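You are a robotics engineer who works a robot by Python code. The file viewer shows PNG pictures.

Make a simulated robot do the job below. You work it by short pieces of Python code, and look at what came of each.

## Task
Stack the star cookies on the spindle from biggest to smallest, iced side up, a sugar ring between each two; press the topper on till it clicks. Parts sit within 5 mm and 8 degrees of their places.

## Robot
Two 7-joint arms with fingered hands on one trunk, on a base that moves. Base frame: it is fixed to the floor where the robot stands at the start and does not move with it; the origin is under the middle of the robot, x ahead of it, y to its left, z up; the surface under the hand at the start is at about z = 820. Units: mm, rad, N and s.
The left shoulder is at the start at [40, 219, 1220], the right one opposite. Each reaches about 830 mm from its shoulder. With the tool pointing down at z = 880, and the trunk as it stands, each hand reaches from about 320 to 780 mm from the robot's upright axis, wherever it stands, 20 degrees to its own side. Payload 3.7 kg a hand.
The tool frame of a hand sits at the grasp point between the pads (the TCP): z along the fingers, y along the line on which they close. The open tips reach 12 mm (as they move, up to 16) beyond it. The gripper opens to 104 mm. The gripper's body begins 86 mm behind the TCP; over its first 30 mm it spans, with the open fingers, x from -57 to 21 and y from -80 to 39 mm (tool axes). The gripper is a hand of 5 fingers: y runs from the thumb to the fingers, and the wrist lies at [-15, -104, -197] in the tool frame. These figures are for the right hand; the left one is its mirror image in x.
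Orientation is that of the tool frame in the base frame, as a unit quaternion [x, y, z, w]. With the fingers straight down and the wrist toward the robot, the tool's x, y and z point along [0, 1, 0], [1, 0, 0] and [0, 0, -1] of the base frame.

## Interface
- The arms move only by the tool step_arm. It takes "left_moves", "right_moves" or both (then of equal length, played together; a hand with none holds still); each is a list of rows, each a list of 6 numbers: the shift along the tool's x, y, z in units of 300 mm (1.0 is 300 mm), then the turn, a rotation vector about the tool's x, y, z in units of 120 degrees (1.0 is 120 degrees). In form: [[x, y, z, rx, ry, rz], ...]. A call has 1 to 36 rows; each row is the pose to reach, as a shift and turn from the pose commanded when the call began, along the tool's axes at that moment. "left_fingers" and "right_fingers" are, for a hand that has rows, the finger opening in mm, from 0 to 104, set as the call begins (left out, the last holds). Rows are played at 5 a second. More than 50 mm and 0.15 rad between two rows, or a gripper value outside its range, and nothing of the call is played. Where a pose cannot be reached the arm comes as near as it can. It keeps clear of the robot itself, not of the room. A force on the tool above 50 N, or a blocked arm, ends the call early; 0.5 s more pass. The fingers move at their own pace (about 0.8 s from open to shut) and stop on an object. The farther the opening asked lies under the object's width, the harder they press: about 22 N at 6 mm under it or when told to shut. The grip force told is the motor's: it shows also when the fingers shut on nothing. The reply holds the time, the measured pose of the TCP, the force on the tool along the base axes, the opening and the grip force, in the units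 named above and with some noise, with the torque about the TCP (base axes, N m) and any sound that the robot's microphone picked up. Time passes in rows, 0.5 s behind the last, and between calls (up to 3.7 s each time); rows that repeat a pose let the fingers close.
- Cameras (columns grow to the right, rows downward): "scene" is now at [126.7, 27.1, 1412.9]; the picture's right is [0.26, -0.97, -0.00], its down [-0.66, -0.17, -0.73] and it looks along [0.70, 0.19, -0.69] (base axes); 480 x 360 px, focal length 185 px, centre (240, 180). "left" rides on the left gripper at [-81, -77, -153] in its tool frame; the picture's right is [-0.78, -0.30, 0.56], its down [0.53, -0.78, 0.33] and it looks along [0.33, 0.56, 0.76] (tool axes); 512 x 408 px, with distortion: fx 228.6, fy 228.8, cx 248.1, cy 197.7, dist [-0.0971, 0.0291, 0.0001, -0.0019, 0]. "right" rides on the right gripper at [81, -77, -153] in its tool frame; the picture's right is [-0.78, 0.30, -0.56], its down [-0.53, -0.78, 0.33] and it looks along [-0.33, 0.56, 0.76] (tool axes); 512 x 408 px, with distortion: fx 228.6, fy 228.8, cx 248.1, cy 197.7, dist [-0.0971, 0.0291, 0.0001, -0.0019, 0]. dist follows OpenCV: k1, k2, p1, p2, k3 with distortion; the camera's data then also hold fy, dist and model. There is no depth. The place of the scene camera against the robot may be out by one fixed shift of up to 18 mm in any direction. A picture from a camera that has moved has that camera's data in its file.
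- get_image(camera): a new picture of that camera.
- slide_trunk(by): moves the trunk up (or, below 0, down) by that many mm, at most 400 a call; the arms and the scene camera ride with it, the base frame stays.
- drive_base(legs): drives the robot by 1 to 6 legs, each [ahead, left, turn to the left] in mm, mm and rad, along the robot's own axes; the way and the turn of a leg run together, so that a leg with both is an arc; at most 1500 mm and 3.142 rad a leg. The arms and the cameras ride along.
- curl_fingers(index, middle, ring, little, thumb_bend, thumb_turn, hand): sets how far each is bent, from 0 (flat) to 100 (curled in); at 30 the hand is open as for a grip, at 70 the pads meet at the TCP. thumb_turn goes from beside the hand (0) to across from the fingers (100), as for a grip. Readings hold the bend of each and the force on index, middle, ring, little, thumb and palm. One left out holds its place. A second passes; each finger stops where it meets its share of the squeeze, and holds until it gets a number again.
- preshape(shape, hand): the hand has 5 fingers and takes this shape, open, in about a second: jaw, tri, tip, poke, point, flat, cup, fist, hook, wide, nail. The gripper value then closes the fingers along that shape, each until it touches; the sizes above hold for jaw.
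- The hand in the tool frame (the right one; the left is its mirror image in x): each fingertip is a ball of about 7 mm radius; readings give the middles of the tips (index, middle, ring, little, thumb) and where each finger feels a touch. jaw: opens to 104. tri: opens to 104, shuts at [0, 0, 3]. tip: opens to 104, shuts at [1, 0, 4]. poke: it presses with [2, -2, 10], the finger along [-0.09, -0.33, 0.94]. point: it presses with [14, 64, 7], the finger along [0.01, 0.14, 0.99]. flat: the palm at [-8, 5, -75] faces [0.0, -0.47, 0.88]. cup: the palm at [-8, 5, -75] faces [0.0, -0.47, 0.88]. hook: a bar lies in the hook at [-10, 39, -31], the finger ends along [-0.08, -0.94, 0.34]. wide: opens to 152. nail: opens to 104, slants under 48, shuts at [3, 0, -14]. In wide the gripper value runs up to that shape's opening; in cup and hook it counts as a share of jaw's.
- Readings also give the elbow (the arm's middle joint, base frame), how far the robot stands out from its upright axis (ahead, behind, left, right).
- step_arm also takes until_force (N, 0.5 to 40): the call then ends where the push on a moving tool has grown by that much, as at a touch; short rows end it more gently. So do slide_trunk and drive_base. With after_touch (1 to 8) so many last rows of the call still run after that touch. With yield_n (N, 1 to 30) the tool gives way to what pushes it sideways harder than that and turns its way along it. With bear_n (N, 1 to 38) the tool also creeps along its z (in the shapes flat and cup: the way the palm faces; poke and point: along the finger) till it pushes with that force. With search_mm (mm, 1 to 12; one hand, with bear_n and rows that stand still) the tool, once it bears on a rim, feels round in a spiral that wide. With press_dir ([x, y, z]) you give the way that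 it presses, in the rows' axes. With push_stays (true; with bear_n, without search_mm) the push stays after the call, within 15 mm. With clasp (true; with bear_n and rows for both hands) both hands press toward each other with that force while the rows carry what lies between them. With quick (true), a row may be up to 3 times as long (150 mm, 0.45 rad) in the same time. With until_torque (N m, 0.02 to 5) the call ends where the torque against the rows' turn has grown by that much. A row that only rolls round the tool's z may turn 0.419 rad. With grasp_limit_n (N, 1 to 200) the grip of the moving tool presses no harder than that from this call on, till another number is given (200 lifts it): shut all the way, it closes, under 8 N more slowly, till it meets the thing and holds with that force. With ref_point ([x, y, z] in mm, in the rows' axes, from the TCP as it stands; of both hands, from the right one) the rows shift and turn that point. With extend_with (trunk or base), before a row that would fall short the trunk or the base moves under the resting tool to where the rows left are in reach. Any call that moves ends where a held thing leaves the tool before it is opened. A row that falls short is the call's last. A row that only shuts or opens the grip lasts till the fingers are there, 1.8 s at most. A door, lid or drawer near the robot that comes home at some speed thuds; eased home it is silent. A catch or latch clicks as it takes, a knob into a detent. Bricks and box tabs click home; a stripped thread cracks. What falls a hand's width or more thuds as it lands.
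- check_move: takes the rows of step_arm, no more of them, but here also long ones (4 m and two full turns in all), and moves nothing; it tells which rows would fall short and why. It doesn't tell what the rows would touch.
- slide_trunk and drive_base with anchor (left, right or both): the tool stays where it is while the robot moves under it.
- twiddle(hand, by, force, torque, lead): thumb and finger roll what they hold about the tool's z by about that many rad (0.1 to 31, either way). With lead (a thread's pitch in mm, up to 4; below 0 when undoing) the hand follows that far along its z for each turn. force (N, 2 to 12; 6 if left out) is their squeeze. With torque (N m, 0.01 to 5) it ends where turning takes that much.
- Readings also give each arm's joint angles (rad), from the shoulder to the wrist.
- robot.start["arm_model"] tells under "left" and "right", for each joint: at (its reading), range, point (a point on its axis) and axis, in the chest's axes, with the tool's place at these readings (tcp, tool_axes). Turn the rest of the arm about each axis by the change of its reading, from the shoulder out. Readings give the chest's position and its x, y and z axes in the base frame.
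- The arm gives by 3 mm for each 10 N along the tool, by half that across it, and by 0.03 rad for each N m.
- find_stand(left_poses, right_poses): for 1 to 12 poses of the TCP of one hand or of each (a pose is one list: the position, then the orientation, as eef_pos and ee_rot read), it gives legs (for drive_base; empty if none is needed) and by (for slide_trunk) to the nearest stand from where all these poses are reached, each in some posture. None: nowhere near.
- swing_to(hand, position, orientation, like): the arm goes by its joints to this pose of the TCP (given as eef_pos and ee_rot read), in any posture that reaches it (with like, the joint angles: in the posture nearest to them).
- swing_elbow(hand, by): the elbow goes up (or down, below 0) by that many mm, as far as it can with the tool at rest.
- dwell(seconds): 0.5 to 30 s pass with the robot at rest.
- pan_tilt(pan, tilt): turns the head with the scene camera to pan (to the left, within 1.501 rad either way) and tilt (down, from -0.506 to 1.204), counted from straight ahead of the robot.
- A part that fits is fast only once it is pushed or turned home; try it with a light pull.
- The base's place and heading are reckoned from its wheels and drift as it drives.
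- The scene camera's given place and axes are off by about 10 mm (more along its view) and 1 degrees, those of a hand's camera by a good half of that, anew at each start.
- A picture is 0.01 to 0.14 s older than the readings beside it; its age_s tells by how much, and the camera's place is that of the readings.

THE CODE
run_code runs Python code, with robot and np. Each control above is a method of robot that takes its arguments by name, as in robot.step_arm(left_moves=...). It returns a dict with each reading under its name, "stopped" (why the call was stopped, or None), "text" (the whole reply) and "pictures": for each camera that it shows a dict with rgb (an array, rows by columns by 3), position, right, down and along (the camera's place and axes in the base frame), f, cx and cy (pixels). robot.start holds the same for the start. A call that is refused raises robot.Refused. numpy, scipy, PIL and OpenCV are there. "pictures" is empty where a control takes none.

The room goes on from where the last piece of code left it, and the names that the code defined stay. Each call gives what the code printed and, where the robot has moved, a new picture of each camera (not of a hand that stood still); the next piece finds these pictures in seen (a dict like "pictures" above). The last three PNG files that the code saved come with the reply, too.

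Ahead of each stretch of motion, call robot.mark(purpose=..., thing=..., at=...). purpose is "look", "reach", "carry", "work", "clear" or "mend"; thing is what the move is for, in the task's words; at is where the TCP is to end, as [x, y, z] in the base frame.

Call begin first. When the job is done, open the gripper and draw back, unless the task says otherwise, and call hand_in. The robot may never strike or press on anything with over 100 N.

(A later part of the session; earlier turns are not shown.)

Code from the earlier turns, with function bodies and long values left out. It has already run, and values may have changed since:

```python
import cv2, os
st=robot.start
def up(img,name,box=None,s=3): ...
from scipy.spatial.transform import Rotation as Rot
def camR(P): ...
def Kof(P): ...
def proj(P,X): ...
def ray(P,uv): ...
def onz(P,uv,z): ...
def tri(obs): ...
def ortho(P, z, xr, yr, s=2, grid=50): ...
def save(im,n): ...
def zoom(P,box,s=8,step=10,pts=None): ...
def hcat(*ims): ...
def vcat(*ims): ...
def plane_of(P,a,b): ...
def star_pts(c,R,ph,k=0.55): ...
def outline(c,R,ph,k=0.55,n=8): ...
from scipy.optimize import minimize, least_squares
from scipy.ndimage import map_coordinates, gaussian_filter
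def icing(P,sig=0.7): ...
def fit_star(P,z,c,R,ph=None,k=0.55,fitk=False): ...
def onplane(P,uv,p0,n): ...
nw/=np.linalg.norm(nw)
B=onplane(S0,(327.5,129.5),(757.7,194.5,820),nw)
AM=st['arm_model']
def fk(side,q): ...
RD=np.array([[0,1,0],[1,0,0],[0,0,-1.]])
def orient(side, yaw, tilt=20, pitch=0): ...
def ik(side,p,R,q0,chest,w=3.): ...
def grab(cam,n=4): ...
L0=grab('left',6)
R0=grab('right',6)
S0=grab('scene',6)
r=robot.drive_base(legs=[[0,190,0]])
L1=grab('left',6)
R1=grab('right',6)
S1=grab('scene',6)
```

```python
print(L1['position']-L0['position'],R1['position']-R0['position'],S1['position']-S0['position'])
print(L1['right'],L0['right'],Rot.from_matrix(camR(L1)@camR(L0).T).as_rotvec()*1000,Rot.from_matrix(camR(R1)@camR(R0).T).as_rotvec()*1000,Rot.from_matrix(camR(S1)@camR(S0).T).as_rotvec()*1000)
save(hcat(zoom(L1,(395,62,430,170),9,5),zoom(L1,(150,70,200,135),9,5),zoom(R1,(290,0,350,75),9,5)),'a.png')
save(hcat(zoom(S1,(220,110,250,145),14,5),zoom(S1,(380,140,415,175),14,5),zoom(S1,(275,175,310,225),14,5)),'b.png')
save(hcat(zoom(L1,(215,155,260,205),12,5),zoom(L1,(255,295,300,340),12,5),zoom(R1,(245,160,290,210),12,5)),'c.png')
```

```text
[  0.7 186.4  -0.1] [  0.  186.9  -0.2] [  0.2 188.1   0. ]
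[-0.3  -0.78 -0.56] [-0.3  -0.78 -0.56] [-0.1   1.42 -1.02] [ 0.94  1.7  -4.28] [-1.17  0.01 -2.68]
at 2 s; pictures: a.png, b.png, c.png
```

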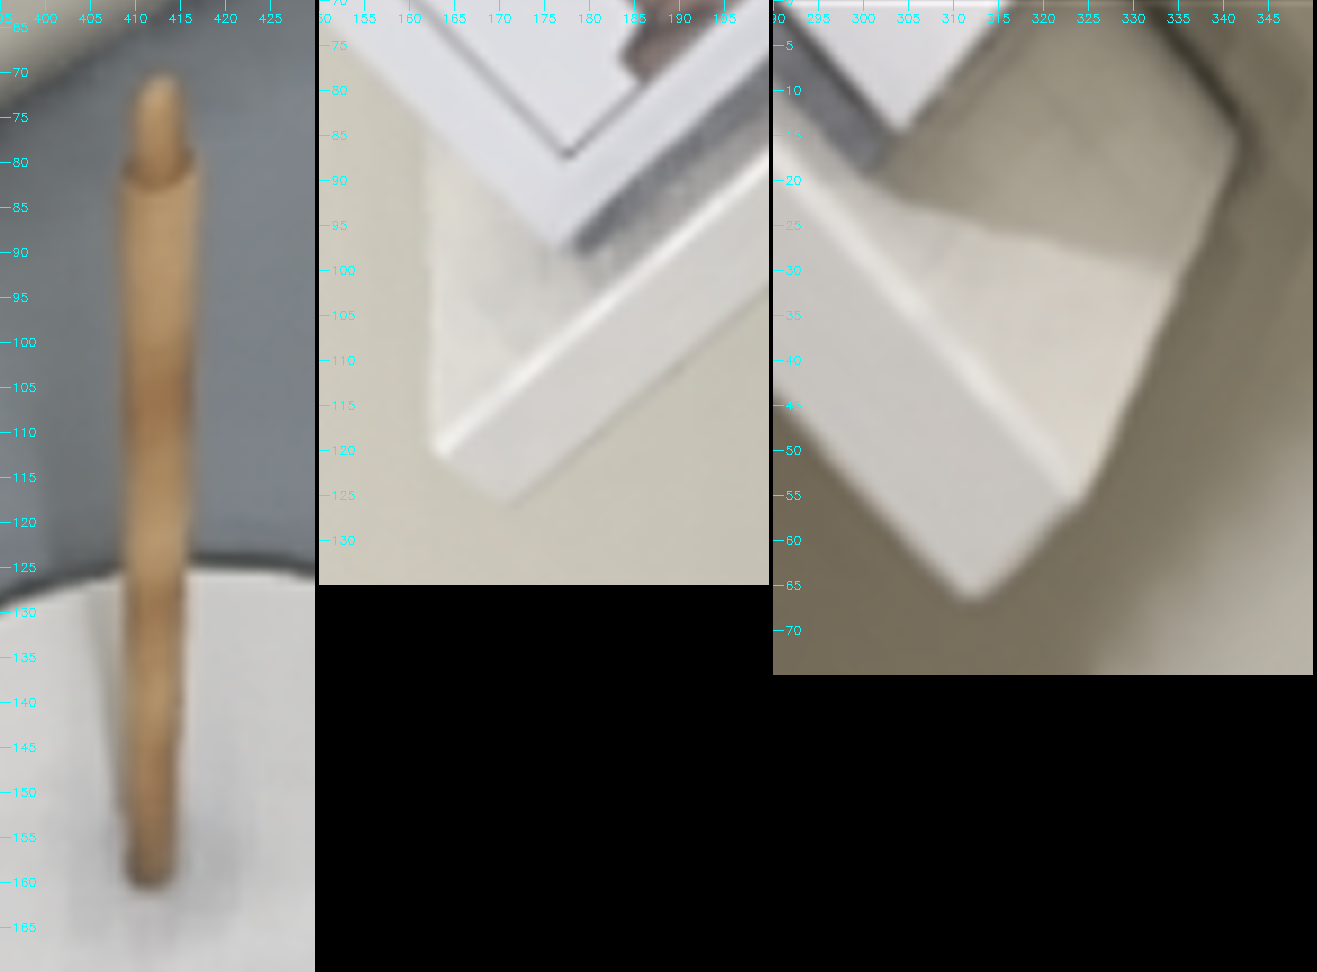

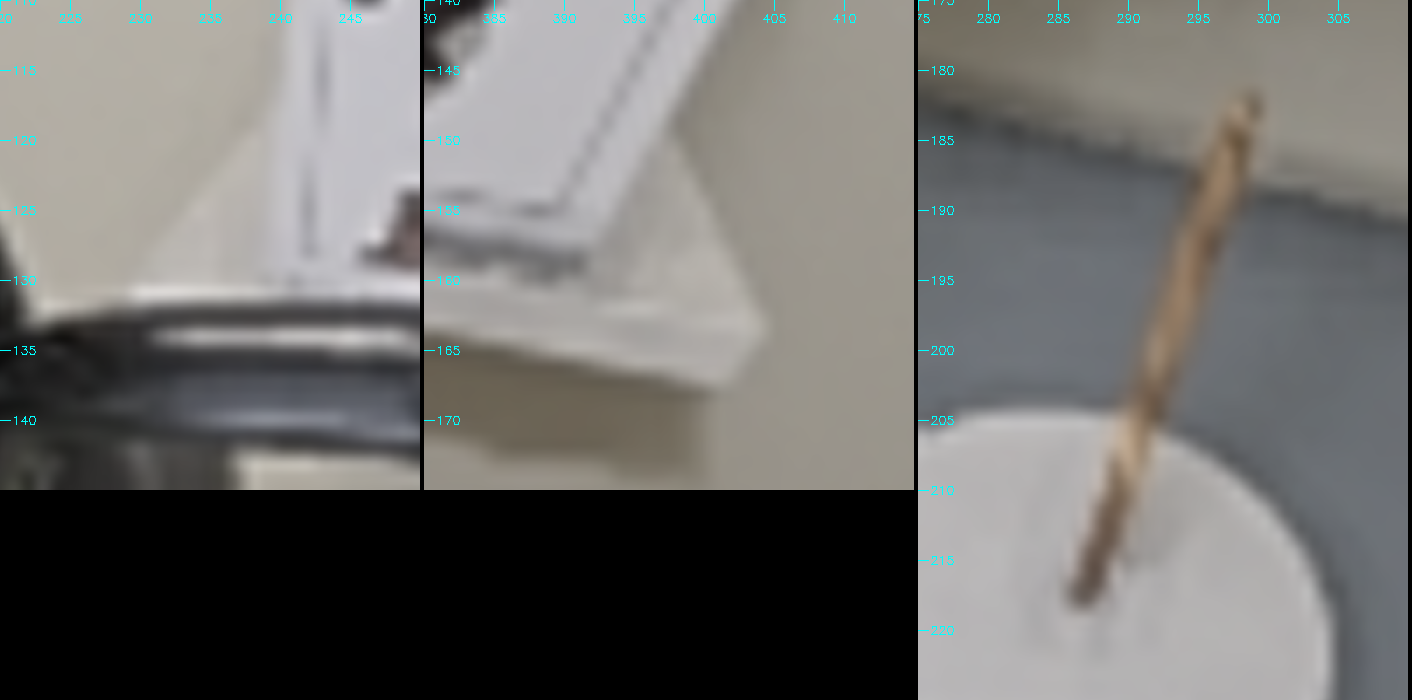

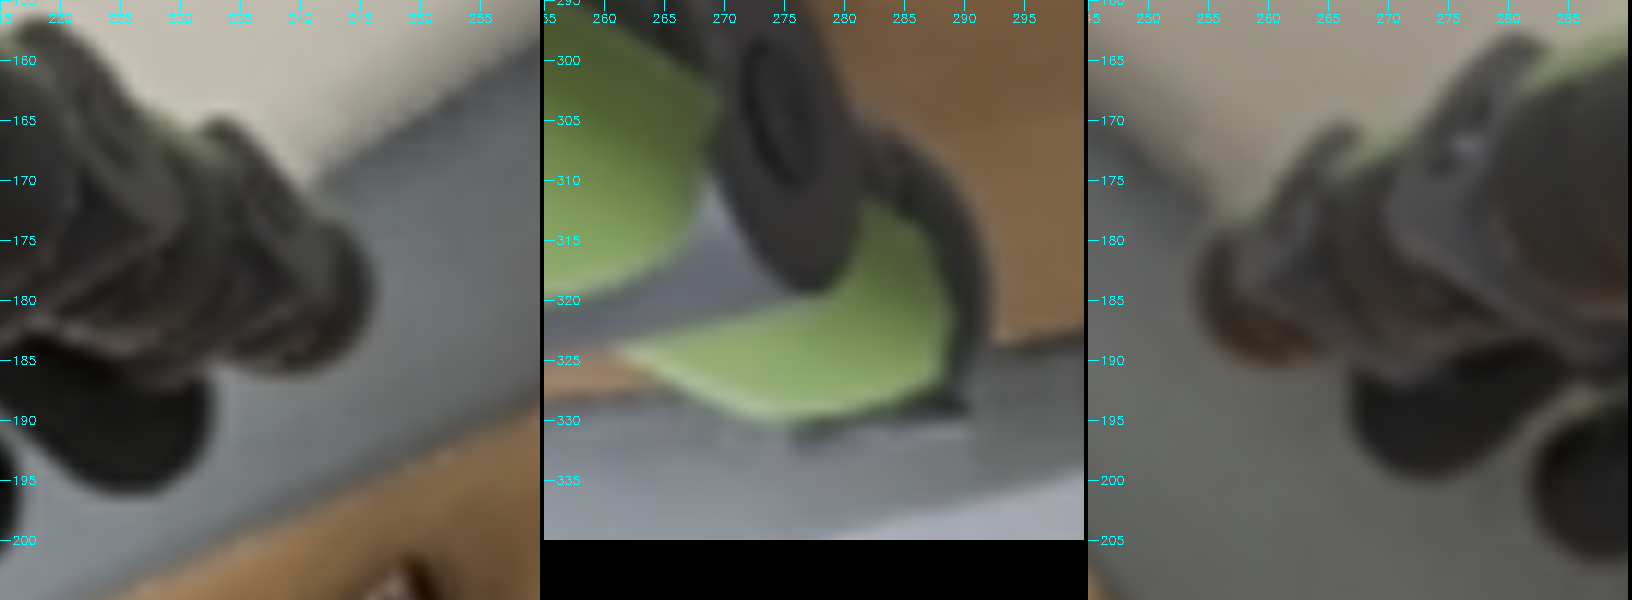

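```python
VIEWS={}
MOUNT={'left':np.zeros(6),'right':np.zeros(6),'scene':np.zeros(6)}
EPO=np.zeros(3)
def corrected(P,m=None,dv=None,epo=None):
    m=MOUNT[P['cam']] if m is None else m
    dv=P.get('dv',np.zeros(6)) if dv is None else dv
    R=camR(P); pos=P['position']+R@m[:3]; R=R@Rot.from_rotvec(m[3:]).as_matrix()
    Rv=Rot.from_rotvec(dv[3:]).as_matrix()
    piv=P['position']+camR(P)[:,2]*(0 if P['cam']=='scene' else 180)
    pos=piv+Rv@(pos-piv)+dv[:3]; R=Rv@R
    if P.get('epoch',1)==0:
        e=EPO if epo is None else epo
        Rz=Rot.from_rotvec([0,0,e[2]]).as_matrix(); pos=Rz@pos+[e[0],e[1],0]; R=Rz@R
    Q=dict(P); Q.update(position=pos,right=R[:,0],down=R[:,1],along=R[:,2]); return Q
def samp(W,uv): return map_coordinates(W,[uv[:,1],uv[:,0]],order=1,mode='nearest')
def upch(W,s=1): return W
AN=np.linspace(0,2*np.pi,48,endpoint=False); CIR=np.c_[np.cos(AN),np.sin(AN),0*AN]
def fit_ring(P,c,z,rin=4.8,rout=12.5,search=4,use_out=True):
    W=gaussian_filter(P['rgb'][...,2].astype(float),0.5)
    c3=np.array([c[0],c[1],z]); px=np.linalg.norm(c3-P['position'])/P['f']; d=min(0.9*px,2.5)
    def sc(p):
        C=np.array([p[0],p[1],z]); g=lambda r:samp(W,proj(P,C+r*CIR))
        s=np.mean(g(rin+d)-g(rin-d))
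        if use_out: s+=0.7*np.mean(g(rout-d)-g(rout+d))
        return -s
    gs=np.arange(-search,search+.1,2)
    p=min(([c[0]+a,c[1]+b] for a in gs for b in gs),key=sc); p=np.array(p,float)
    r=minimize(sc,p,method='Nelder-Mead',options=dict(xatol=.01,fatol=1e-3,initial_simplex=np.vstack([p,p+np.eye(2)])))
    return r.x,r.fun
STAR={1:[652,617,67,60],2:[497,508,61,60],3:[606,358,56,60],4:[526,645,51,21],5:[546,-78,45,2],6:[454,370,40,55],7:[648,480,34.5,35],8:[537,-283,29,48.5],9:[416,-260,24.3,63],10:[575.4,-194.7,18.6,48.5]}
RING={'a':[476,-76],'b':[460.5,-113.5],'c':[460.5,-151.5],'d':[435.5,-186.5],'e':[521,-161],'f':[491.5,-198.5],'g':[526,-217.5],'h':[476.5,-271],'i':[639.5,-118.5]}
for n,P,e in (('S0',S0,0),('L0',L0,0),('R0',R0,0),('S1',S1,1),('L1',L1,1),('R1',R1,1)):
    P['epoch']=e; P['obs']={}; VIEWS[n]=P
vis={'S0':([1,2,3,4,5,6,7,8,9,10],'abcdefghi'),'S1':([1,2,3,4,5,6,9,10],'abcdefghi'),'L0':([2,4,5],'ai'),'L1':([3,6,7],''),'R0':([5,8,9,10],'bcdefghi'),'R1':([5,10],'abcdefgi')}
off={'S0':(4,2),'S1':(4,2),'L0':(0,-11),'L1':(0,-11),'R0':(0,0),'R1':(0,0)}
for n,P in VIEWS.items():
    o=np.array(off[n])
    for i in vis[n][0]:
        s=STAR[i]; p,f=fit_star(P,835,np.array(s[:2])+o,s[2],s[3],k=0.6)
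        V=star_pts(p[:2],p[2],p[3],0.6); P['obs'][('star',i)]=proj(P,np.c_[V,np.full(10,835)])[::2]
        print(n,i,p[:4],round(f,1))
    for k in vis[n][1]:
        p,f=fit_ring(P,np.array(RING[k])+o,835); P['obs'][('ring',k)]=proj(P,[[*p,835]]); print(n,k,p,round(f,1))
```

```text
S0 1 [655.77 620.55  66.66  59.89] -8.8
S0 2 [497.6  512.94  60.79  60.7 ] -11.0
S0 3 [609.48 364.09  56.13  60.33] -9.9
S0 4 [526.71 653.8   51.48  22.09] -10.1
S0 5 [552.59 -77.23  45.1    2.56] -13.4
S0 6 [455.45 376.08  39.95  55.25] -9.6
S0 7 [651.08 486.99  34.87  34.98] -6.3
S0 8 [ 542.81 -281.47   28.88   48.54] -12.0
S0 9 [ 421.12 -259.6    23.96   62.09] -10.9
S0 10 [ 581.47 -193.48   18.27   49.58] -8.7
S0 a [479.62 -73.51] -76.8
S0 b [ 464.09 -112.86] -84.3
S0 c [ 464.59 -151.32] -86.2
S0 d [ 439.45 -186.04] -75.0
S0 e [ 524.95 -159.84] -62.5
S0 f [ 495.81 -197.32] -80.6
S0 g [ 530.45 -215.53] -65.4
S0 h [ 480.61 -269.07] -77.2
S0 i [ 645.05 -116.57] -46.0
L0 2 [497.46 498.53  59.95  59.81] -17.5
L0 4 [527.13 637.43  50.52  19.83] -17.3
L0 5 [544.82 -90.42  44.59   1.27] -35.1
L0 a [473.3  -86.05] -163.0
L0 i [ 639.32 -132.87] -114.6
R0 5 [545.7  -77.4   43.93   1.88] -35.3
R0 8 [ 537.08 -282.59   29.02   48.56] -30.8
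R0 9 [ 415.65 -260.07   24.29   63.28] -32.8
R0 10 [ 575.42 -194.69   18.91   48.51] -33.6
R0 b [ 460.24 -113.45] -195.5
R0 c [ 460.4 -151.5] -176.7
R0 d [ 435.52 -186.39] -164.6
R0 e [ 520.96 -160.78] -155.0
R0 f [ 491.43 -198.32] -157.1
R0 g [ 525.94 -217.23] -154.6
R0 h [ 476.52 -270.62] -138.8
R0 i [ 639.29 -118.41] -128.7
S1 1 [653.6  609.9   66.63  60.59] -7.6
S1 2 [498.49 504.03  61.1   60.06] -7.1
S1 3 [608.33 356.78  54.82  61.59] -9.7
S1 4 [527.   645.25  52.22  18.08] -6.9
S1 5 [552.38 -77.98  44.06   1.65] -12.7
S1 6 [455.71 368.65  39.8   56.13] -9.1
S1 9 [ 422.07 -258.8    23.28   64.3 ] -15.0
S1 10 [ 582.33 -193.76   18.07   47.27] -6.6
S1 a [480.82 -74.74] -75.2
S1 b [ 465.46 -113.6 ] -69.6
S1 c [ 465.75 -151.64] -60.5
S1 d [ 441.25 -186.02] -76.3
S1 e [ 527.   -159.95] -61.4
S1 f [ 497.24 -197.56] -68.8
S1 g [ 531.3  -215.99] -49.5
S1 h [ 482.65 -268.42] -70.7
S1 i [ 644.74 -116.73] -35.3
L1 3 [603.7  342.72  54.42  60.01] -23.5
L1 6 [450.93 358.82  39.45  54.35] -28.8
L1 7 [644.83 462.61  34.76  33.68] -17.0
R1 5 [547.25 -79.3   43.91   1.98] -31.5
R1 10 [ 577.01 -197.03   18.62   48.6 ] -23.6
R1 a [476.91 -76.08] -143.9
R1 b [ 461.41 -115.48] -141.3
R1 c [ 461.54 -153.89] -112.0
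R1 d [ 436.67 -188.71] -101.6
R1 e [ 522.47 -163.01] -99.5
R1 f [ 492.95 -200.93] -103.3
R1 g [ 527.48 -219.77] -91.0
R1 i [ 641.05 -120.28] -99.9
at 2 s; pictures: none, as the robot has not moved
```

```python
PTS={'tip':[563,139,1018],'foot':[563,139,830],'ledgeRt':[590,-95,1120],'ledgeRb':[590,-95,1105],'ledgeLt':[630,380,1120],'ledgeLb':[630,380,1105],
     'bR1':[490,15,826],'bR2':[688,-65,826],'bR3':[555,-370,826],'bR4':[355,-285,826],'bL1':[385,322,826],'bL2':[655,270,826],'bL3':[470,720,826]}
man={'L0':{'tip':(263.6,176.6),'foot':(313.6,217.0),'bR1':(400.3,216.5),'bR2':(376.2,108),'bL1':(270.2,349.5),'bL2':(250.8,209.8),'bL3':(137.5,354.8)},
     'L1':{'tip':(412.9,71.8),'foot':(411.6,158.6),'ledgeLt':(163.2,120.3),'ledgeLb':(171.3,126),'bR2':(474.5,41.3),'bL1':(373,311.5),'bL2':(323.5,162),'bL3':(184.3,335)},
     'R0':{'bR3':(222.7,237),'bR4':(102.5,347.3)},
     'R1':{'foot':(24,110.6),'ledgeRt':(324.6,55.4),'ledgeRb':(312.2,66.8),'bR1':(76.5,201),'bR4':(231,385)},
     'S0':{'tip':(238.6,172),'foot':(238.4,207.3),'ledgeRt':(327.5,152.7),'ledgeRb':(326.6,156.7)},
     'S1':{'tip':(298.8,182),'foot':(286.8,217.3),'ledgeRt':(404.3,163.3),'ledgeRb':(401.4,167.8)}}
for n,d in man.items():
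    for k,uv in d.items(): VIEWS[n]['obs'][('pt',k)]=np.array([uv],float)
# nominal hand camera in the tool frame
def tool_cam(P,pos,quat):
    Rt=Rot.from_quat(quat).as_matrix(); return Rt.T@(P['position']-pos),Rt.T@camR(P)
NOM={'right':(np.array([81,-77,-153.]),np.array([[-0.7759,0.2973,-0.5563],[-0.5354,-0.7767,0.3318],[-0.3334,0.5553,0.7619]]).T),
     'left':(np.array([-81,-77,-153.]),np.array([[-0.7759,-0.2973,0.5563],[0.5354,-0.7767,0.3318],[0.3334,0.5553,0.7619]]).T)}
print(tool_cam(st['pictures']['right'],st['right_eef_pos'],st['right_ee_rot']),tool_cam(st['pictures']['left'],st['left_eef_pos'],st['left_ee_rot']))
def toolP(side,like):
    Q=dict(like); p,R=NOM[side]; Q.update(position=p,right=R[:,0],down=R[:,1],along=R[:,2],epoch=1,dv=np.zeros(6)); return Q
for side,P in (('left',L1),('right',R1)):
    print(side,proj(toolP(side,P),r[side+'_fingertips']))
save(hcat(zoom(L1,(170,140,310,345),4,10,proj(toolP('left',L1),r['left_fingertips'])),zoom(R1,(195,140,335,345),4,10,proj(toolP('right',R1),r['right_fingertips']))),'a.png')
```

```text
(array([  81.72,  -75.32, -152.18]), array([[-0.78, -0.54, -0.33],
       [ 0.3 , -0.78,  0.56],
       [-0.56,  0.33,  0.76]])) (array([ -82.21,  -76.84, -151.06]), array([[-0.77,  0.54,  0.33],
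       [-0.29, -0.78,  0.56],
       [ 0.56,  0.33,  0.76]]))
left [[235.88 183.62]
 [223.25 193.19]
 [208.03 200.16]
 [183.27 205.39]
 [275.16 313.71]]
right [[259.95 184.05]
 [272.33 193.94]
 [287.38 201.04]
 [312.26 205.01]
 [221.99 313.44]]
at 2 s; pictures: a.png
```

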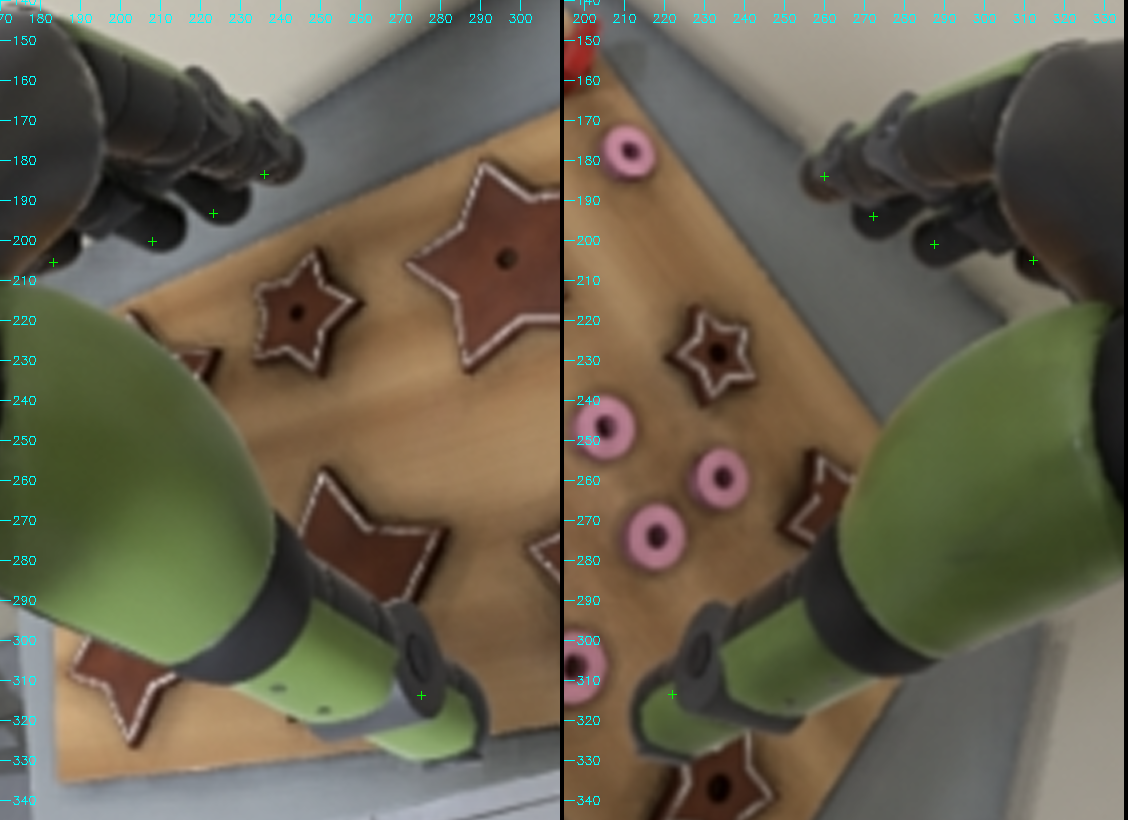

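```python
FING={'left':[(np.array(r['left_fingertips'][:3]),np.array([(239,179.5),(225.7,189.3),(209.5,197)]))],
      'right':[(np.array(r['right_fingertips'][:3]),np.array([(260.7,183.8),(273.3,193.3),(288,200.5)]))]}
Z={'star':835.,'ring':835.}
ZPRI={}
def BA(views=None,verbose=True,sig_t=0.6,sig_r=0.0018):
    global EPO
    names=list(VIEWS) if views is None else views
    keys=sorted({k for n in names for k in VIEWS[n]['obs']},key=str)
    x0=[];idx={}
    def add(k,v): idx[k]=slice(len(x0),len(x0)+len(v)); x0.extend(v)
    for c in MOUNT: add(c,MOUNT[c]*[1,1,1,300,300,300])
    add('epo',EPO*[1,1,300]); add('z',[Z['star'],Z['ring']])
    for n in names: add(('v',n),VIEWS[n].get('dv',np.zeros(6))*[1,1,1,300,300,300])
    for k in keys:
        add(k,{'star':STAR,'ring':RING,'pt':PTS}[k[0]][k[1]])
    x0=np.array(x0,float); U=np.array([1,1,1,300,300,300.])
    dep=[]
    def res(x,rec=False,detail=None):
        out=[]
        def put(v,*ks):
            v=np.ravel(v); out.append(v)
            if rec: dep.append((len(v),ks))
        zs,zr=x[idx['z']]
        for c in MOUNT:
            m=x[idx[c]]/U; put(np.r_[m[:3]/(12 if c=='scene' else 3.5),m[3:]/(0.012 if c=='scene' else 0.007)],c)
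            if c in FING:
                for X,uv in FING[c]: put((proj(corrected(toolP(c,L1 if c=='left' else R1),m),X)-uv)/1.0,c)
        put(x[idx['epo']]/[3,3,1.5],'epo')
        for n in names:
            P=VIEWS[n]; dv=x[idx[('v',n)]]/U
            put(np.r_[dv[:3]/sig_t,dv[3:]/sig_r],('v',n))
            Q=corrected(P,x[idx[P['cam']]]/U,dv,x[idx['epo']]/[1,1,300])
            Xs=[];UV=[];SG=[]
            for k,uv in P['obs'].items():
                p=x[idx[k]]
                if k[0]=='star': X=np.c_[star_pts(p[:2],p[2],p[3],.6)[::2],np.full(5,zs)]; s=0.4
                elif k[0]=='ring': X=[[p[0],p[1],zr]]; s=0.2
                else: X=[p]; s=0.6
                e=proj(Q,X)-uv
                if detail is not None: detail.append((n,k,e))
                put(e/s,P['cam'],('v',n),'epo','z',k)
        if ('pt','tip') in idx and ('pt','foot') in idx: put((x[idx[('pt','tip')]][:2]-x[idx[('pt','foot')]][:2])/0.2,('pt','tip'),('pt','foot'))
        bs=[k for k in keys if k[0]=='pt' and k[1][0]=='b']
        for k in bs[1:]: put((x[idx[k]][2]-x[idx[bs[0]]][2])/1.0,k,bs[0])
        put([(zs-zr)/3],'z')
        if 'star' in ZPRI: put([(zs-ZPRI['star'])/0.7],'z')
        return np.concatenate(out)
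    f0=res(x0,True)
    from scipy.sparse import lil_matrix
    Sp=lil_matrix((len(f0),len(x0)),dtype=int); o=0
    for n_,ks in dep:
        for k in ks: Sp[o:o+n_,idx[k]]=1
        o+=n_
    from scipy.optimize._numdiff import approx_derivative, group_columns
    g=group_columns(Sp); x=x0
    for it in range(8):
        f=res(x); J=approx_derivative(res,x,method='2-point',abs_step=1e-4,sparsity=(Sp,g)).toarray()
        w=1/np.sqrt(np.maximum(1,np.abs(f)/2.))
        H=(J*w[:,None]).T@(J*w[:,None]); dx=-np.linalg.solve(H+1e-9*np.eye(len(x)),(J*w[:,None]).T@(f*w)); x=x+dx
        if np.abs(dx).max()<0.02: break
    sd=np.sqrt(np.diag(np.linalg.inv(H+1e-9*np.eye(len(x)))))
    for c in MOUNT: MOUNT[c]=x[idx[c]]/U
    EPO=x[idx['epo']]/[1,1,300]; Z['star'],Z['ring']=x[idx['z']]
    for n in names: VIEWS[n]['dv']=x[idx[('v',n)]]/U
    for k in keys: {'star':STAR,'ring':RING,'pt':PTS}[k[0]][k[1]]=list(x[idx[k]])
    det=[]; f=res(x,detail=det)
    if verbose:
        print('chi2/n',(f**2).mean(),'Z',np.array([Z['star'],Z['ring']]),sd[idx['z']],'epo',x[idx['epo']])
        for c in MOUNT: print(c,x[idx[c]],sd[idx[c]])
        for n in names: print(n,x[idx[('v',n)]],'rms',np.sqrt(np.mean(np.concatenate([e.ravel() for m,k,e in det if m==n])**2)).round(2))
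        if verbose>1:
            for k in keys: print(k,x[idx[k]],sd[idx[k]])
        for n,k,e in det:
            if np.abs(e).max()>1.2: print('out',n,k,np.abs(e).max().round(1))
BA(verbose=2)
```

```text
chi2/n 0.1630771542559535 Z [846.27 845.41] [3.68 3.68] epo [0.75 1.43 0.4 ]
left [-2.73  2.43  5.43 -1.3   0.05 -1.66] [0.86 0.87 2.13 1.01 0.79 0.74]
right [-0.7   0.85 -2.97  0.65 -0.29  1.34] [0.96 0.91 2.45 1.03 0.89 0.79]
scene [-6.72 -4.58  9.78 -3.67  5.57 -0.18] [2.04 2.08 1.58 0.95 0.91 0.71]
S0 [ 0.17  0.04 -0.12 -0.1   0.17 -0.03] rms 0.19
L0 [-0.09 -0.04 -0.31  0.09  0.4   0.09] rms 0.18
R0 [-0.05  0.06  0.28  0.18  0.05 -0.03] rms 0.1
S1 [-0.15 -0.01  0.11 -0.01 -0.11 -0.06] rms 0.19
L1 [ 0.05  0.11  0.11 -0.18 -0.36  0.01] rms 0.14
R1 [ 0.07 -0.15 -0.07 -0.13 -0.14 -0.01] rms 0.11
('pt', 'bL1') [386.22 317.25 834.45] [1.75 1.71 4.02]
('pt', 'bL2') [650.76 260.71 834.44] [3.37 1.55 4.12]
('pt', 'bL3') [467.78 702.92 834.32] [2.68 5.05 4.14]
('pt', 'bR1') [489.33  26.2  834.55] [2.15 1.12 4.08]
('pt', 'bR2') [686.47 -59.97 834.1 ] [3.62 1.84 4.12]
('pt', 'bR3') [ 553.73 -367.47  834.45] [3.07 3.46 4.15]
('pt', 'bR4') [ 354.57 -280.33  834.76] [1.86 2.81 4.05]
('pt', 'foot') [556.98 144.01 844.69] [2.4  0.8  3.85]
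('pt', 'ledgeLb') [ 632.83  379.45 1109.59] [25836.19 12360.37 13405.69]
('pt', 'ledgeLt') [ 631.58  378.8  1121.96] [26269.14 12561.43 12334.61]
('pt', 'ledgeRb') [ 583.65  -92.44 1111.84] [4.22 1.76 2.5 ]
('pt', 'ledgeRt') [ 587.2   -93.5  1122.59] [4.13 1.75 2.32]
('pt', 'tip') [ 556.98  143.97 1025.97] [2.4  0.79 2.73]
('ring', 'a') [473.36 -73.42] [2.   1.43]
('ring', 'b') [ 458.31 -111.8 ] [1.96 1.65]
('ring', 'c') [ 458.36 -149.13] [1.99 1.86]
('ring', 'd') [ 434.07 -183.1 ] [1.91 2.07]
('ring', 'e') [ 517.63 -158.13] [2.31 1.88]
('ring', 'f') [ 488.72 -194.87] [2.19 2.11]
('ring', 'g') [ 522.32 -213.34] [2.38 2.21]
('ring', 'h') [ 474.01 -265.38] [2.2  2.55]
('ring', 'i') [ 633.49 -116.82] [2.96 1.64]
('star', 1) [640.06 586.88  63.24  59.61] [3.29 3.34 0.77 0.6 ]
('star', 10) [ 570.49 -191.24   18.21   48.32] [2.64 2.07 0.23 0.62]
('star', 2) [491.39 488.99  57.81  60.02] [2.3  2.59 0.51 0.36]
('star', 3) [596.94 345.6   52.59  60.43] [2.73 1.68 0.47 0.37]
('star', 4) [518.86 622.    48.81  19.81] [2.63 3.51 0.5  0.46]
('star', 5) [541.88 -76.74  42.91   1.81] [2.38 1.42 0.3  0.25]
('star', 6) [449.89 359.89  38.05  54.84] [1.92 1.73 0.35 0.4 ]
('star', 7) [635.73 461.1   33.36  34.14] [3.08 2.46 0.46 0.69]
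('star', 8) [ 532.87 -277.03   28.24   48.4 ] [2.51 2.61 0.32 0.53]
('star', 9) [ 414.68 -254.94   23.5    63.1 ] [1.91 2.51 0.23 0.45]
at 2 s; pictures: none, as the robot has not moved
```

```python
robot.mark(purpose='reach',thing='biggest star cookie',at=[640,598,847])
r=robot.preshape(shape='tip',hand='left')
print(r['text'])
LOG=[r]
L2=grab('left',4); S2=grab('scene',4); R2=grab('right',4)
print(L2['position']-L1['position'],R2['position']-R1['position'],S2['position']-S1['position'])
print(Rot.from_matrix(camR(L2)@camR(L1).T).as_rotvec()*1000,Rot.from_matrix(camR(R2)@camR(R1).T).as_rotvec()*1000)
save(zoom(L2,(60,100,340,360),4,10,proj(corrected(toolP('left',L2)),r['left_fingertips'])),'a.png')
```

```text
time: 3.0
left_eef_pos: [467.5, 338.4, 1085.3]
left_ee_rot: [0.708, 0.706, 0.0, 0.0]
left_contact_force: [0.3, 0.2, 0.4]
left_ft_torque: [0.01, -0.01, 0.01]
left_finger_gap: 103.2
left_grip_force: 0.0
left_shape: tip
left_bend: [31.0, 92.0, 93.0, 93.0, 30.0, 97.0]
left_finger forces: [0.0, 0.1, 0.0, 0.0, 0.0, 0.0]
left_fingertips: [[-0.6, 58.0, 3.0], [9.6, -3.5, -46.0], [24.9, -7.6, -53.3], [37.1, -9.3, -55.6], [-0.8, -59.2, 2.4]]
left_joint angles: [1.267, 0.74, -0.972, 2.135, 0.941, -1.787, 1.114]
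left_elbow: [280.1, 607.7, 1154.8]
right_eef_pos: [477.0, -135.2, 1023.7]
right_ee_rot: [0.708, 0.706, -0.001, 0.0]
right_contact_force: [0.2, -0.3, 0.7]
right_ft_torque: [-0.01, 0.0, 0.0]
right_finger_gap: 103.3
right_grip_force: 0.1
right_shape: jaw
right_bend: [30.0, 30.0, 30.0, 30.0, 30.0, 97.0]
right_finger forces: [0.0, 0.0, 0.0, 0.0, 0.0, 0.1]
right_fingertips: [[6.3, 57.9, 2.9], [-11.1, 58.7, 4.8], [-27.8, 59.3, 0.6], [-43.5, 57.1, -18.8], [0.2, -58.7, 2.0]]
right_joint angles: [0.543, 0.372, 0.164, 2.054, 0.417, -1.974, 0.037]
right_elbow: [210.1, -152.0, 976.2]
trunk travel left (down, up): [-457.0, 15.0]
robot x, y, heading: [-0.6, 189.0, -0.003]
stands out: [554.0, 300.0, 495.0, 400.0]
chest position: [3.9, 186.3, 1220.0]
chest axes: [[1.0, -0.0029, -0.0023], [0.0029, 1.0, 0.0002], [0.0023, -0.0002, 1.0]]
head pan, tilt: [0.258, 0.754]
[-0.3 -1.1 -0.8] [-1.  -0.2  0.1] [ 0.  -1.8  0. ]
[ 0.31 -1.27 -0.68] [ 0.69 -0.35 -0.19]
at 3 s; pictures: scene, a.png
```

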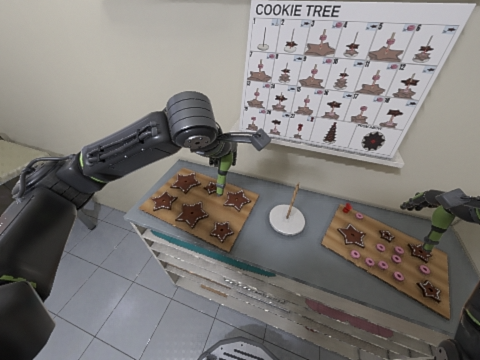

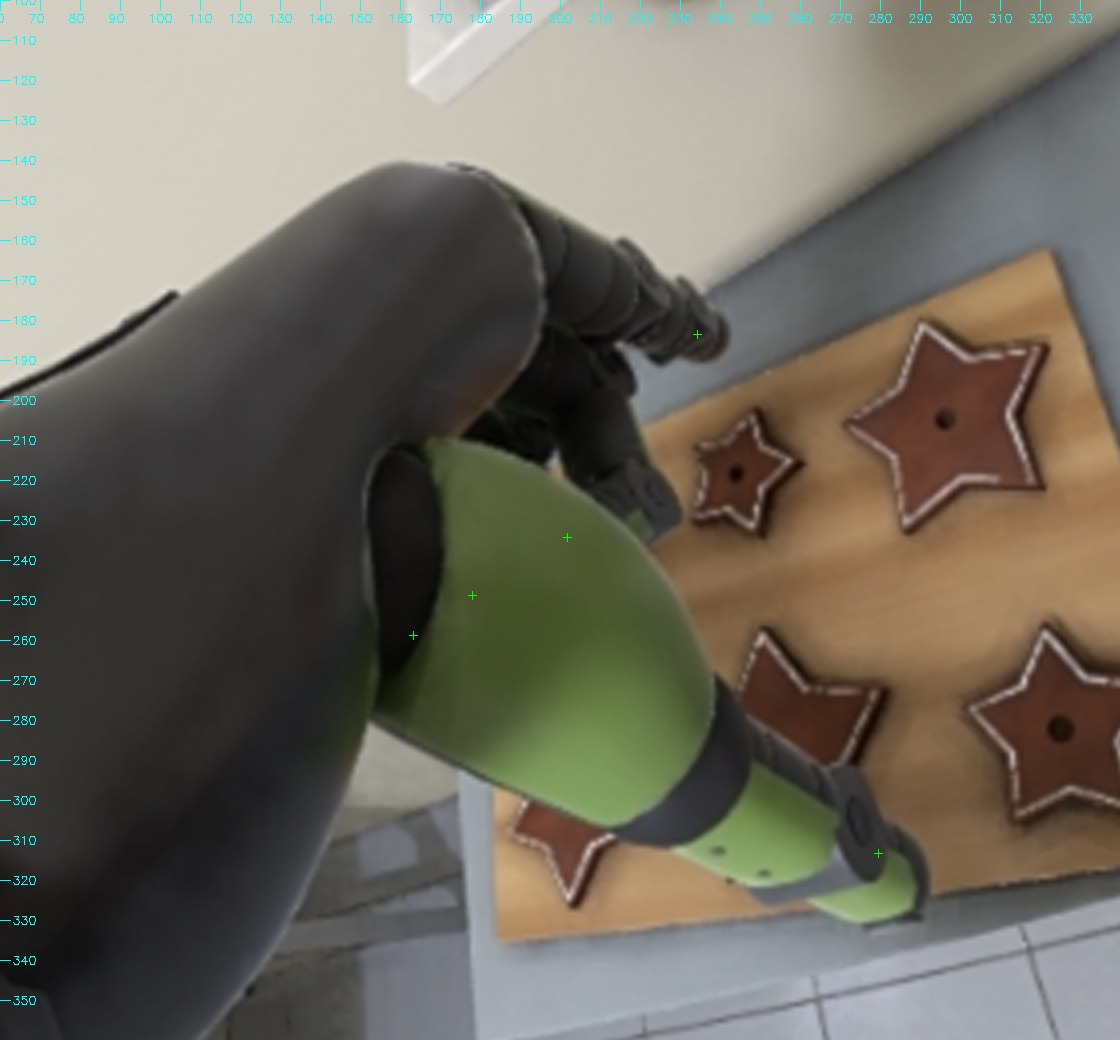

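```python
def shift(A,B,box):
    x0,y0,x1,y1=box
    a=cv2.cvtColor(A['rgb'],cv2.COLOR_RGB2GRAY)[y0:y1,x0:x1].astype(np.float32); b=cv2.cvtColor(B['rgb'],cv2.COLOR_RGB2GRAY)[y0:y1,x0:x1].astype(np.float32)
    M=np.eye(2,3,dtype=np.float32); cv2.findTransformECC(a,b,M,cv2.MOTION_TRANSLATION,(3,100,1e-6),None,3); return M[:,2]
print(shift(L1,L2,(265,170,335,240)),shift(L1,L2,(360,60,470,210)),shift(R1,R2,(120,170,220,320)),shift(S1,S2,(320,200,400,280)))
print(proj(L2,[[597,345,846]])-proj(L1,[[597,345,846]]),proj(R2,[[500,-120,846]])-proj(R1,[[500,-120,846]]),proj(S2,[[500,-120,846]])-proj(S1,[[500,-120,846]]))
from scipy.spatial.transform import Slerp
from scipy.interpolate import CubicSpline, PchipInterpolator
CMD={}
CMD['left']=(np.array([467.8,339.3,1085.0]),Rot.from_euler('z',-0.0028).as_matrix()@RD)
CMD['right']=(np.array([476.9,-134.7,1024.3]),Rot.from_euler('z',-0.0028).as_matrix()@RD)
def rows_of(side,poses):
    p0,R0=CMD[side]
    return [list(np.r_[R0.T@(p-p0)/300,Rot.from_matrix(R0.T@R).as_rotvec()/np.radians(120)]) for p,R in poses]
def path(side,wps,R1,vmax=38,wmax=0.12,rot=(0,1),acc=12,n=None,vend=None):
    # smooth path (B-spline with wps as control points), eased at both ends
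    from scipy.interpolate import BSpline
    p0,R0=CMD[side]; C=np.vstack([p0]+[np.array(w,float) for w in wps]); k=min(len(C)-1,2 if len(C)>4 else 3)
    kn=np.r_[np.zeros(k),np.linspace(0,1,len(C)-k+1),np.ones(k)]
    D=BSpline(kn,C,k)(np.linspace(0,1,600)); s=np.r_[0,np.cumsum(np.linalg.norm(np.diff(D,axis=0),axis=1))]; Lh=max(s[-1],1e-6)
    rv=Rot.from_matrix(R0.T@R1).as_rotvec(); ang=np.linalg.norm(rv)
    for N in range(2,37) if n is None else [n]:
        t=np.arange(1,N+1)/N; u=t-np.sin(2*np.pi*t)/(2*np.pi)*0.85
        P=np.c_[[np.interp(u*Lh,s,D[:,i]) for i in range(3)]].T
        a=np.clip((u-rot[0])/(rot[1]-rot[0]),0,1); a=a*a*(3-2*a) if rot!=(0,1) else a
        dp=np.linalg.norm(np.diff(np.vstack([p0,P]),axis=0),axis=1); da=np.diff(np.r_[0,a])*ang
        if dp.max()<=vmax and da.max()<=wmax and np.abs(np.diff(np.r_[0,dp,0])).max()<=acc: break
    return [(P[i],R0@Rot.from_rotvec(rv*a[i]).as_matrix()) for i in range(N)]
def line(side,p1,step=8,R1=None):
    p0,R0=CMD[side]; R1=R0 if R1 is None else R1; p1=np.array(p1,float); N=max(1,int(np.ceil(np.linalg.norm(p1-p0)/step)))
    rv=Rot.from_matrix(R0.T@R1).as_rotvec()
    return [(p0+(p1-p0)*i/N,R0@Rot.from_rotvec(rv*i/N).as_matrix()) for i in range(1,N+1)]
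def meas(r,side): return np.array(r[side+'_eef_pos']),Rot.from_quat(r[side+'_ee_rot']).as_matrix()
def report(r,side):
    p,R=meas(r,side); c,Rc=CMD[side]
    print(f"t={r['time']} {side} stop={r['stopped']} pos={p} err={p-c} rot_err={Rot.from_matrix(R@Rc.T).as_rotvec()*1000} F={r[side+'_contact_force']} gap={r[side+'_finger_gap']} grip={r[side+'_grip_force']} ff={r[side+'_finger forces']}")
    ft=r[side+'_fingertips']; print('   idx',ft[0],'thumb',ft[4],'q',r[side+'_joint angles'],'elbow',r[side+'_elbow'],'trunk',r['trunk travel left (down, up)'])
    known=[k for k in st]
    for k in r:
        if k not in known and k!='pictures': print('   ',k,r[k])
def go(side,poses,fingers=None,**kw):
    a={side+'_moves':rows_of(side,poses)}
    if fingers is not None: a[side+'_fingers']=float(fingers)
    r=robot.step_arm(**a,**kw); LOG.append(r)
    CMD[side]=(np.array(poses[-1][0]),poses[-1][1])
    report(r,side)
    if r['stopped']: CMD[side]=(meas(r,side)[0],poses[-1][1]); print('STOPPED',r['text'][:400])
    return r
def chk(side,poses):
    r=robot.check_move(**{side+'_moves':rows_of(side,poses)}); print(len(poses),r['text'])
TILT=20
Rg=orient('left',5.6,TILT)
pp=path('left',[[500,470,1060],[620,590,960],[637,598,895]],Rg)
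chk('left',pp); chk('left',[(np.array([637,598,845.]),Rg)])
print(np.array([p for p,_ in pp]))
```

```text
[-0.27  0.14] [-0.36  0.16] [-0.48 -0.25] [-0.1  -0.08]
[[-0.53  0.33]] [[ 0.26 -0.53]] [[-0.34 -0.18]]
19 every row is in reach
left fingertips at the last pose, as now bent (base frame): [[694.0, 602.0, 893.0], [629.0, 622.0, 936.0], [624.0, 639.0, 937.0], [621.0, 651.0, 936.0], [577.0, 592.0, 894.0]]
1 every row is in reach
left fingertips at the last pose, as now bent (base frame): [[694.0, 602.0, 843.0], [629.0, 622.0, 886.0], [624.0, 639.0, 887.0], [620.0, 651.0, 886.0], [577.0, 592.0, 844.0]]
[[ 468.59  342.43 1084.39]
 [ 469.87  347.24 1083.39]
 [ 472.16  355.2  1081.58]
 [ 476.05  367.32 1078.48]
 [ 482.18  384.01 1073.5 ]
 [ 491.11  404.99 1066.11]
 [ 503.11  429.38 1055.91]
 [ 518.04  455.86 1042.81]
 [ 535.28  482.91 1027.06]
 [ 553.83  509.01 1009.25]
 [ 572.46  532.82  990.2 ]
 [ 589.91  553.27  970.89]
 [ 605.08  569.66  952.34]
 [ 617.17  581.72  935.53]
 [ 625.87  589.69  921.34]
 [ 631.42  594.27  910.39]
 [ 634.52  596.54  902.84]
 [ 636.11  597.53  898.13]
 [ 637.    598.    895.  ]]
at 3 s; pictures: scene
```

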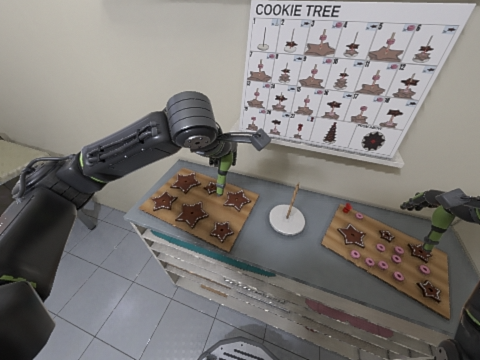

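```python
r=go('left',pp,fingers=92)
L3=grab('left',4); L3['epoch']=1; L3['obs']={}
Q=corrected(L3)
s=STAR[1]; V=star_pts(s[:2],s[2],s[3],.6)
save(zoom(L3,(0,0,512,408),3,20,proj(Q,np.c_[V,np.full(10,Z['star'])])),'a.png')
```

```text
t=7.9 left stop=None pos=[635.2 598.8 895. ] err=[-1.8  0.8  0. ] rot_err=[ 3.2   4.32 -0.82] F=[0.4, 0.1, 0.0] gap=89.9 grip=0.2 ff=[0.1, 0.0, 0.1, 0.0, 0.1, 0.1]
   idx [-1.1, 53.2, 4.1] thumb [-0.1, -55.1, 3.1] q [0.93, 0.826, -0.771, 0.915, 1.398, -0.885, 0.017] elbow [232.9, 629.6, 1095.5] trunk [-457.0, 15.0]
    left joints allow a turn about the tool's z of [0.524, -1.396]
at 8 s; pictures: scene, left, a.png
```

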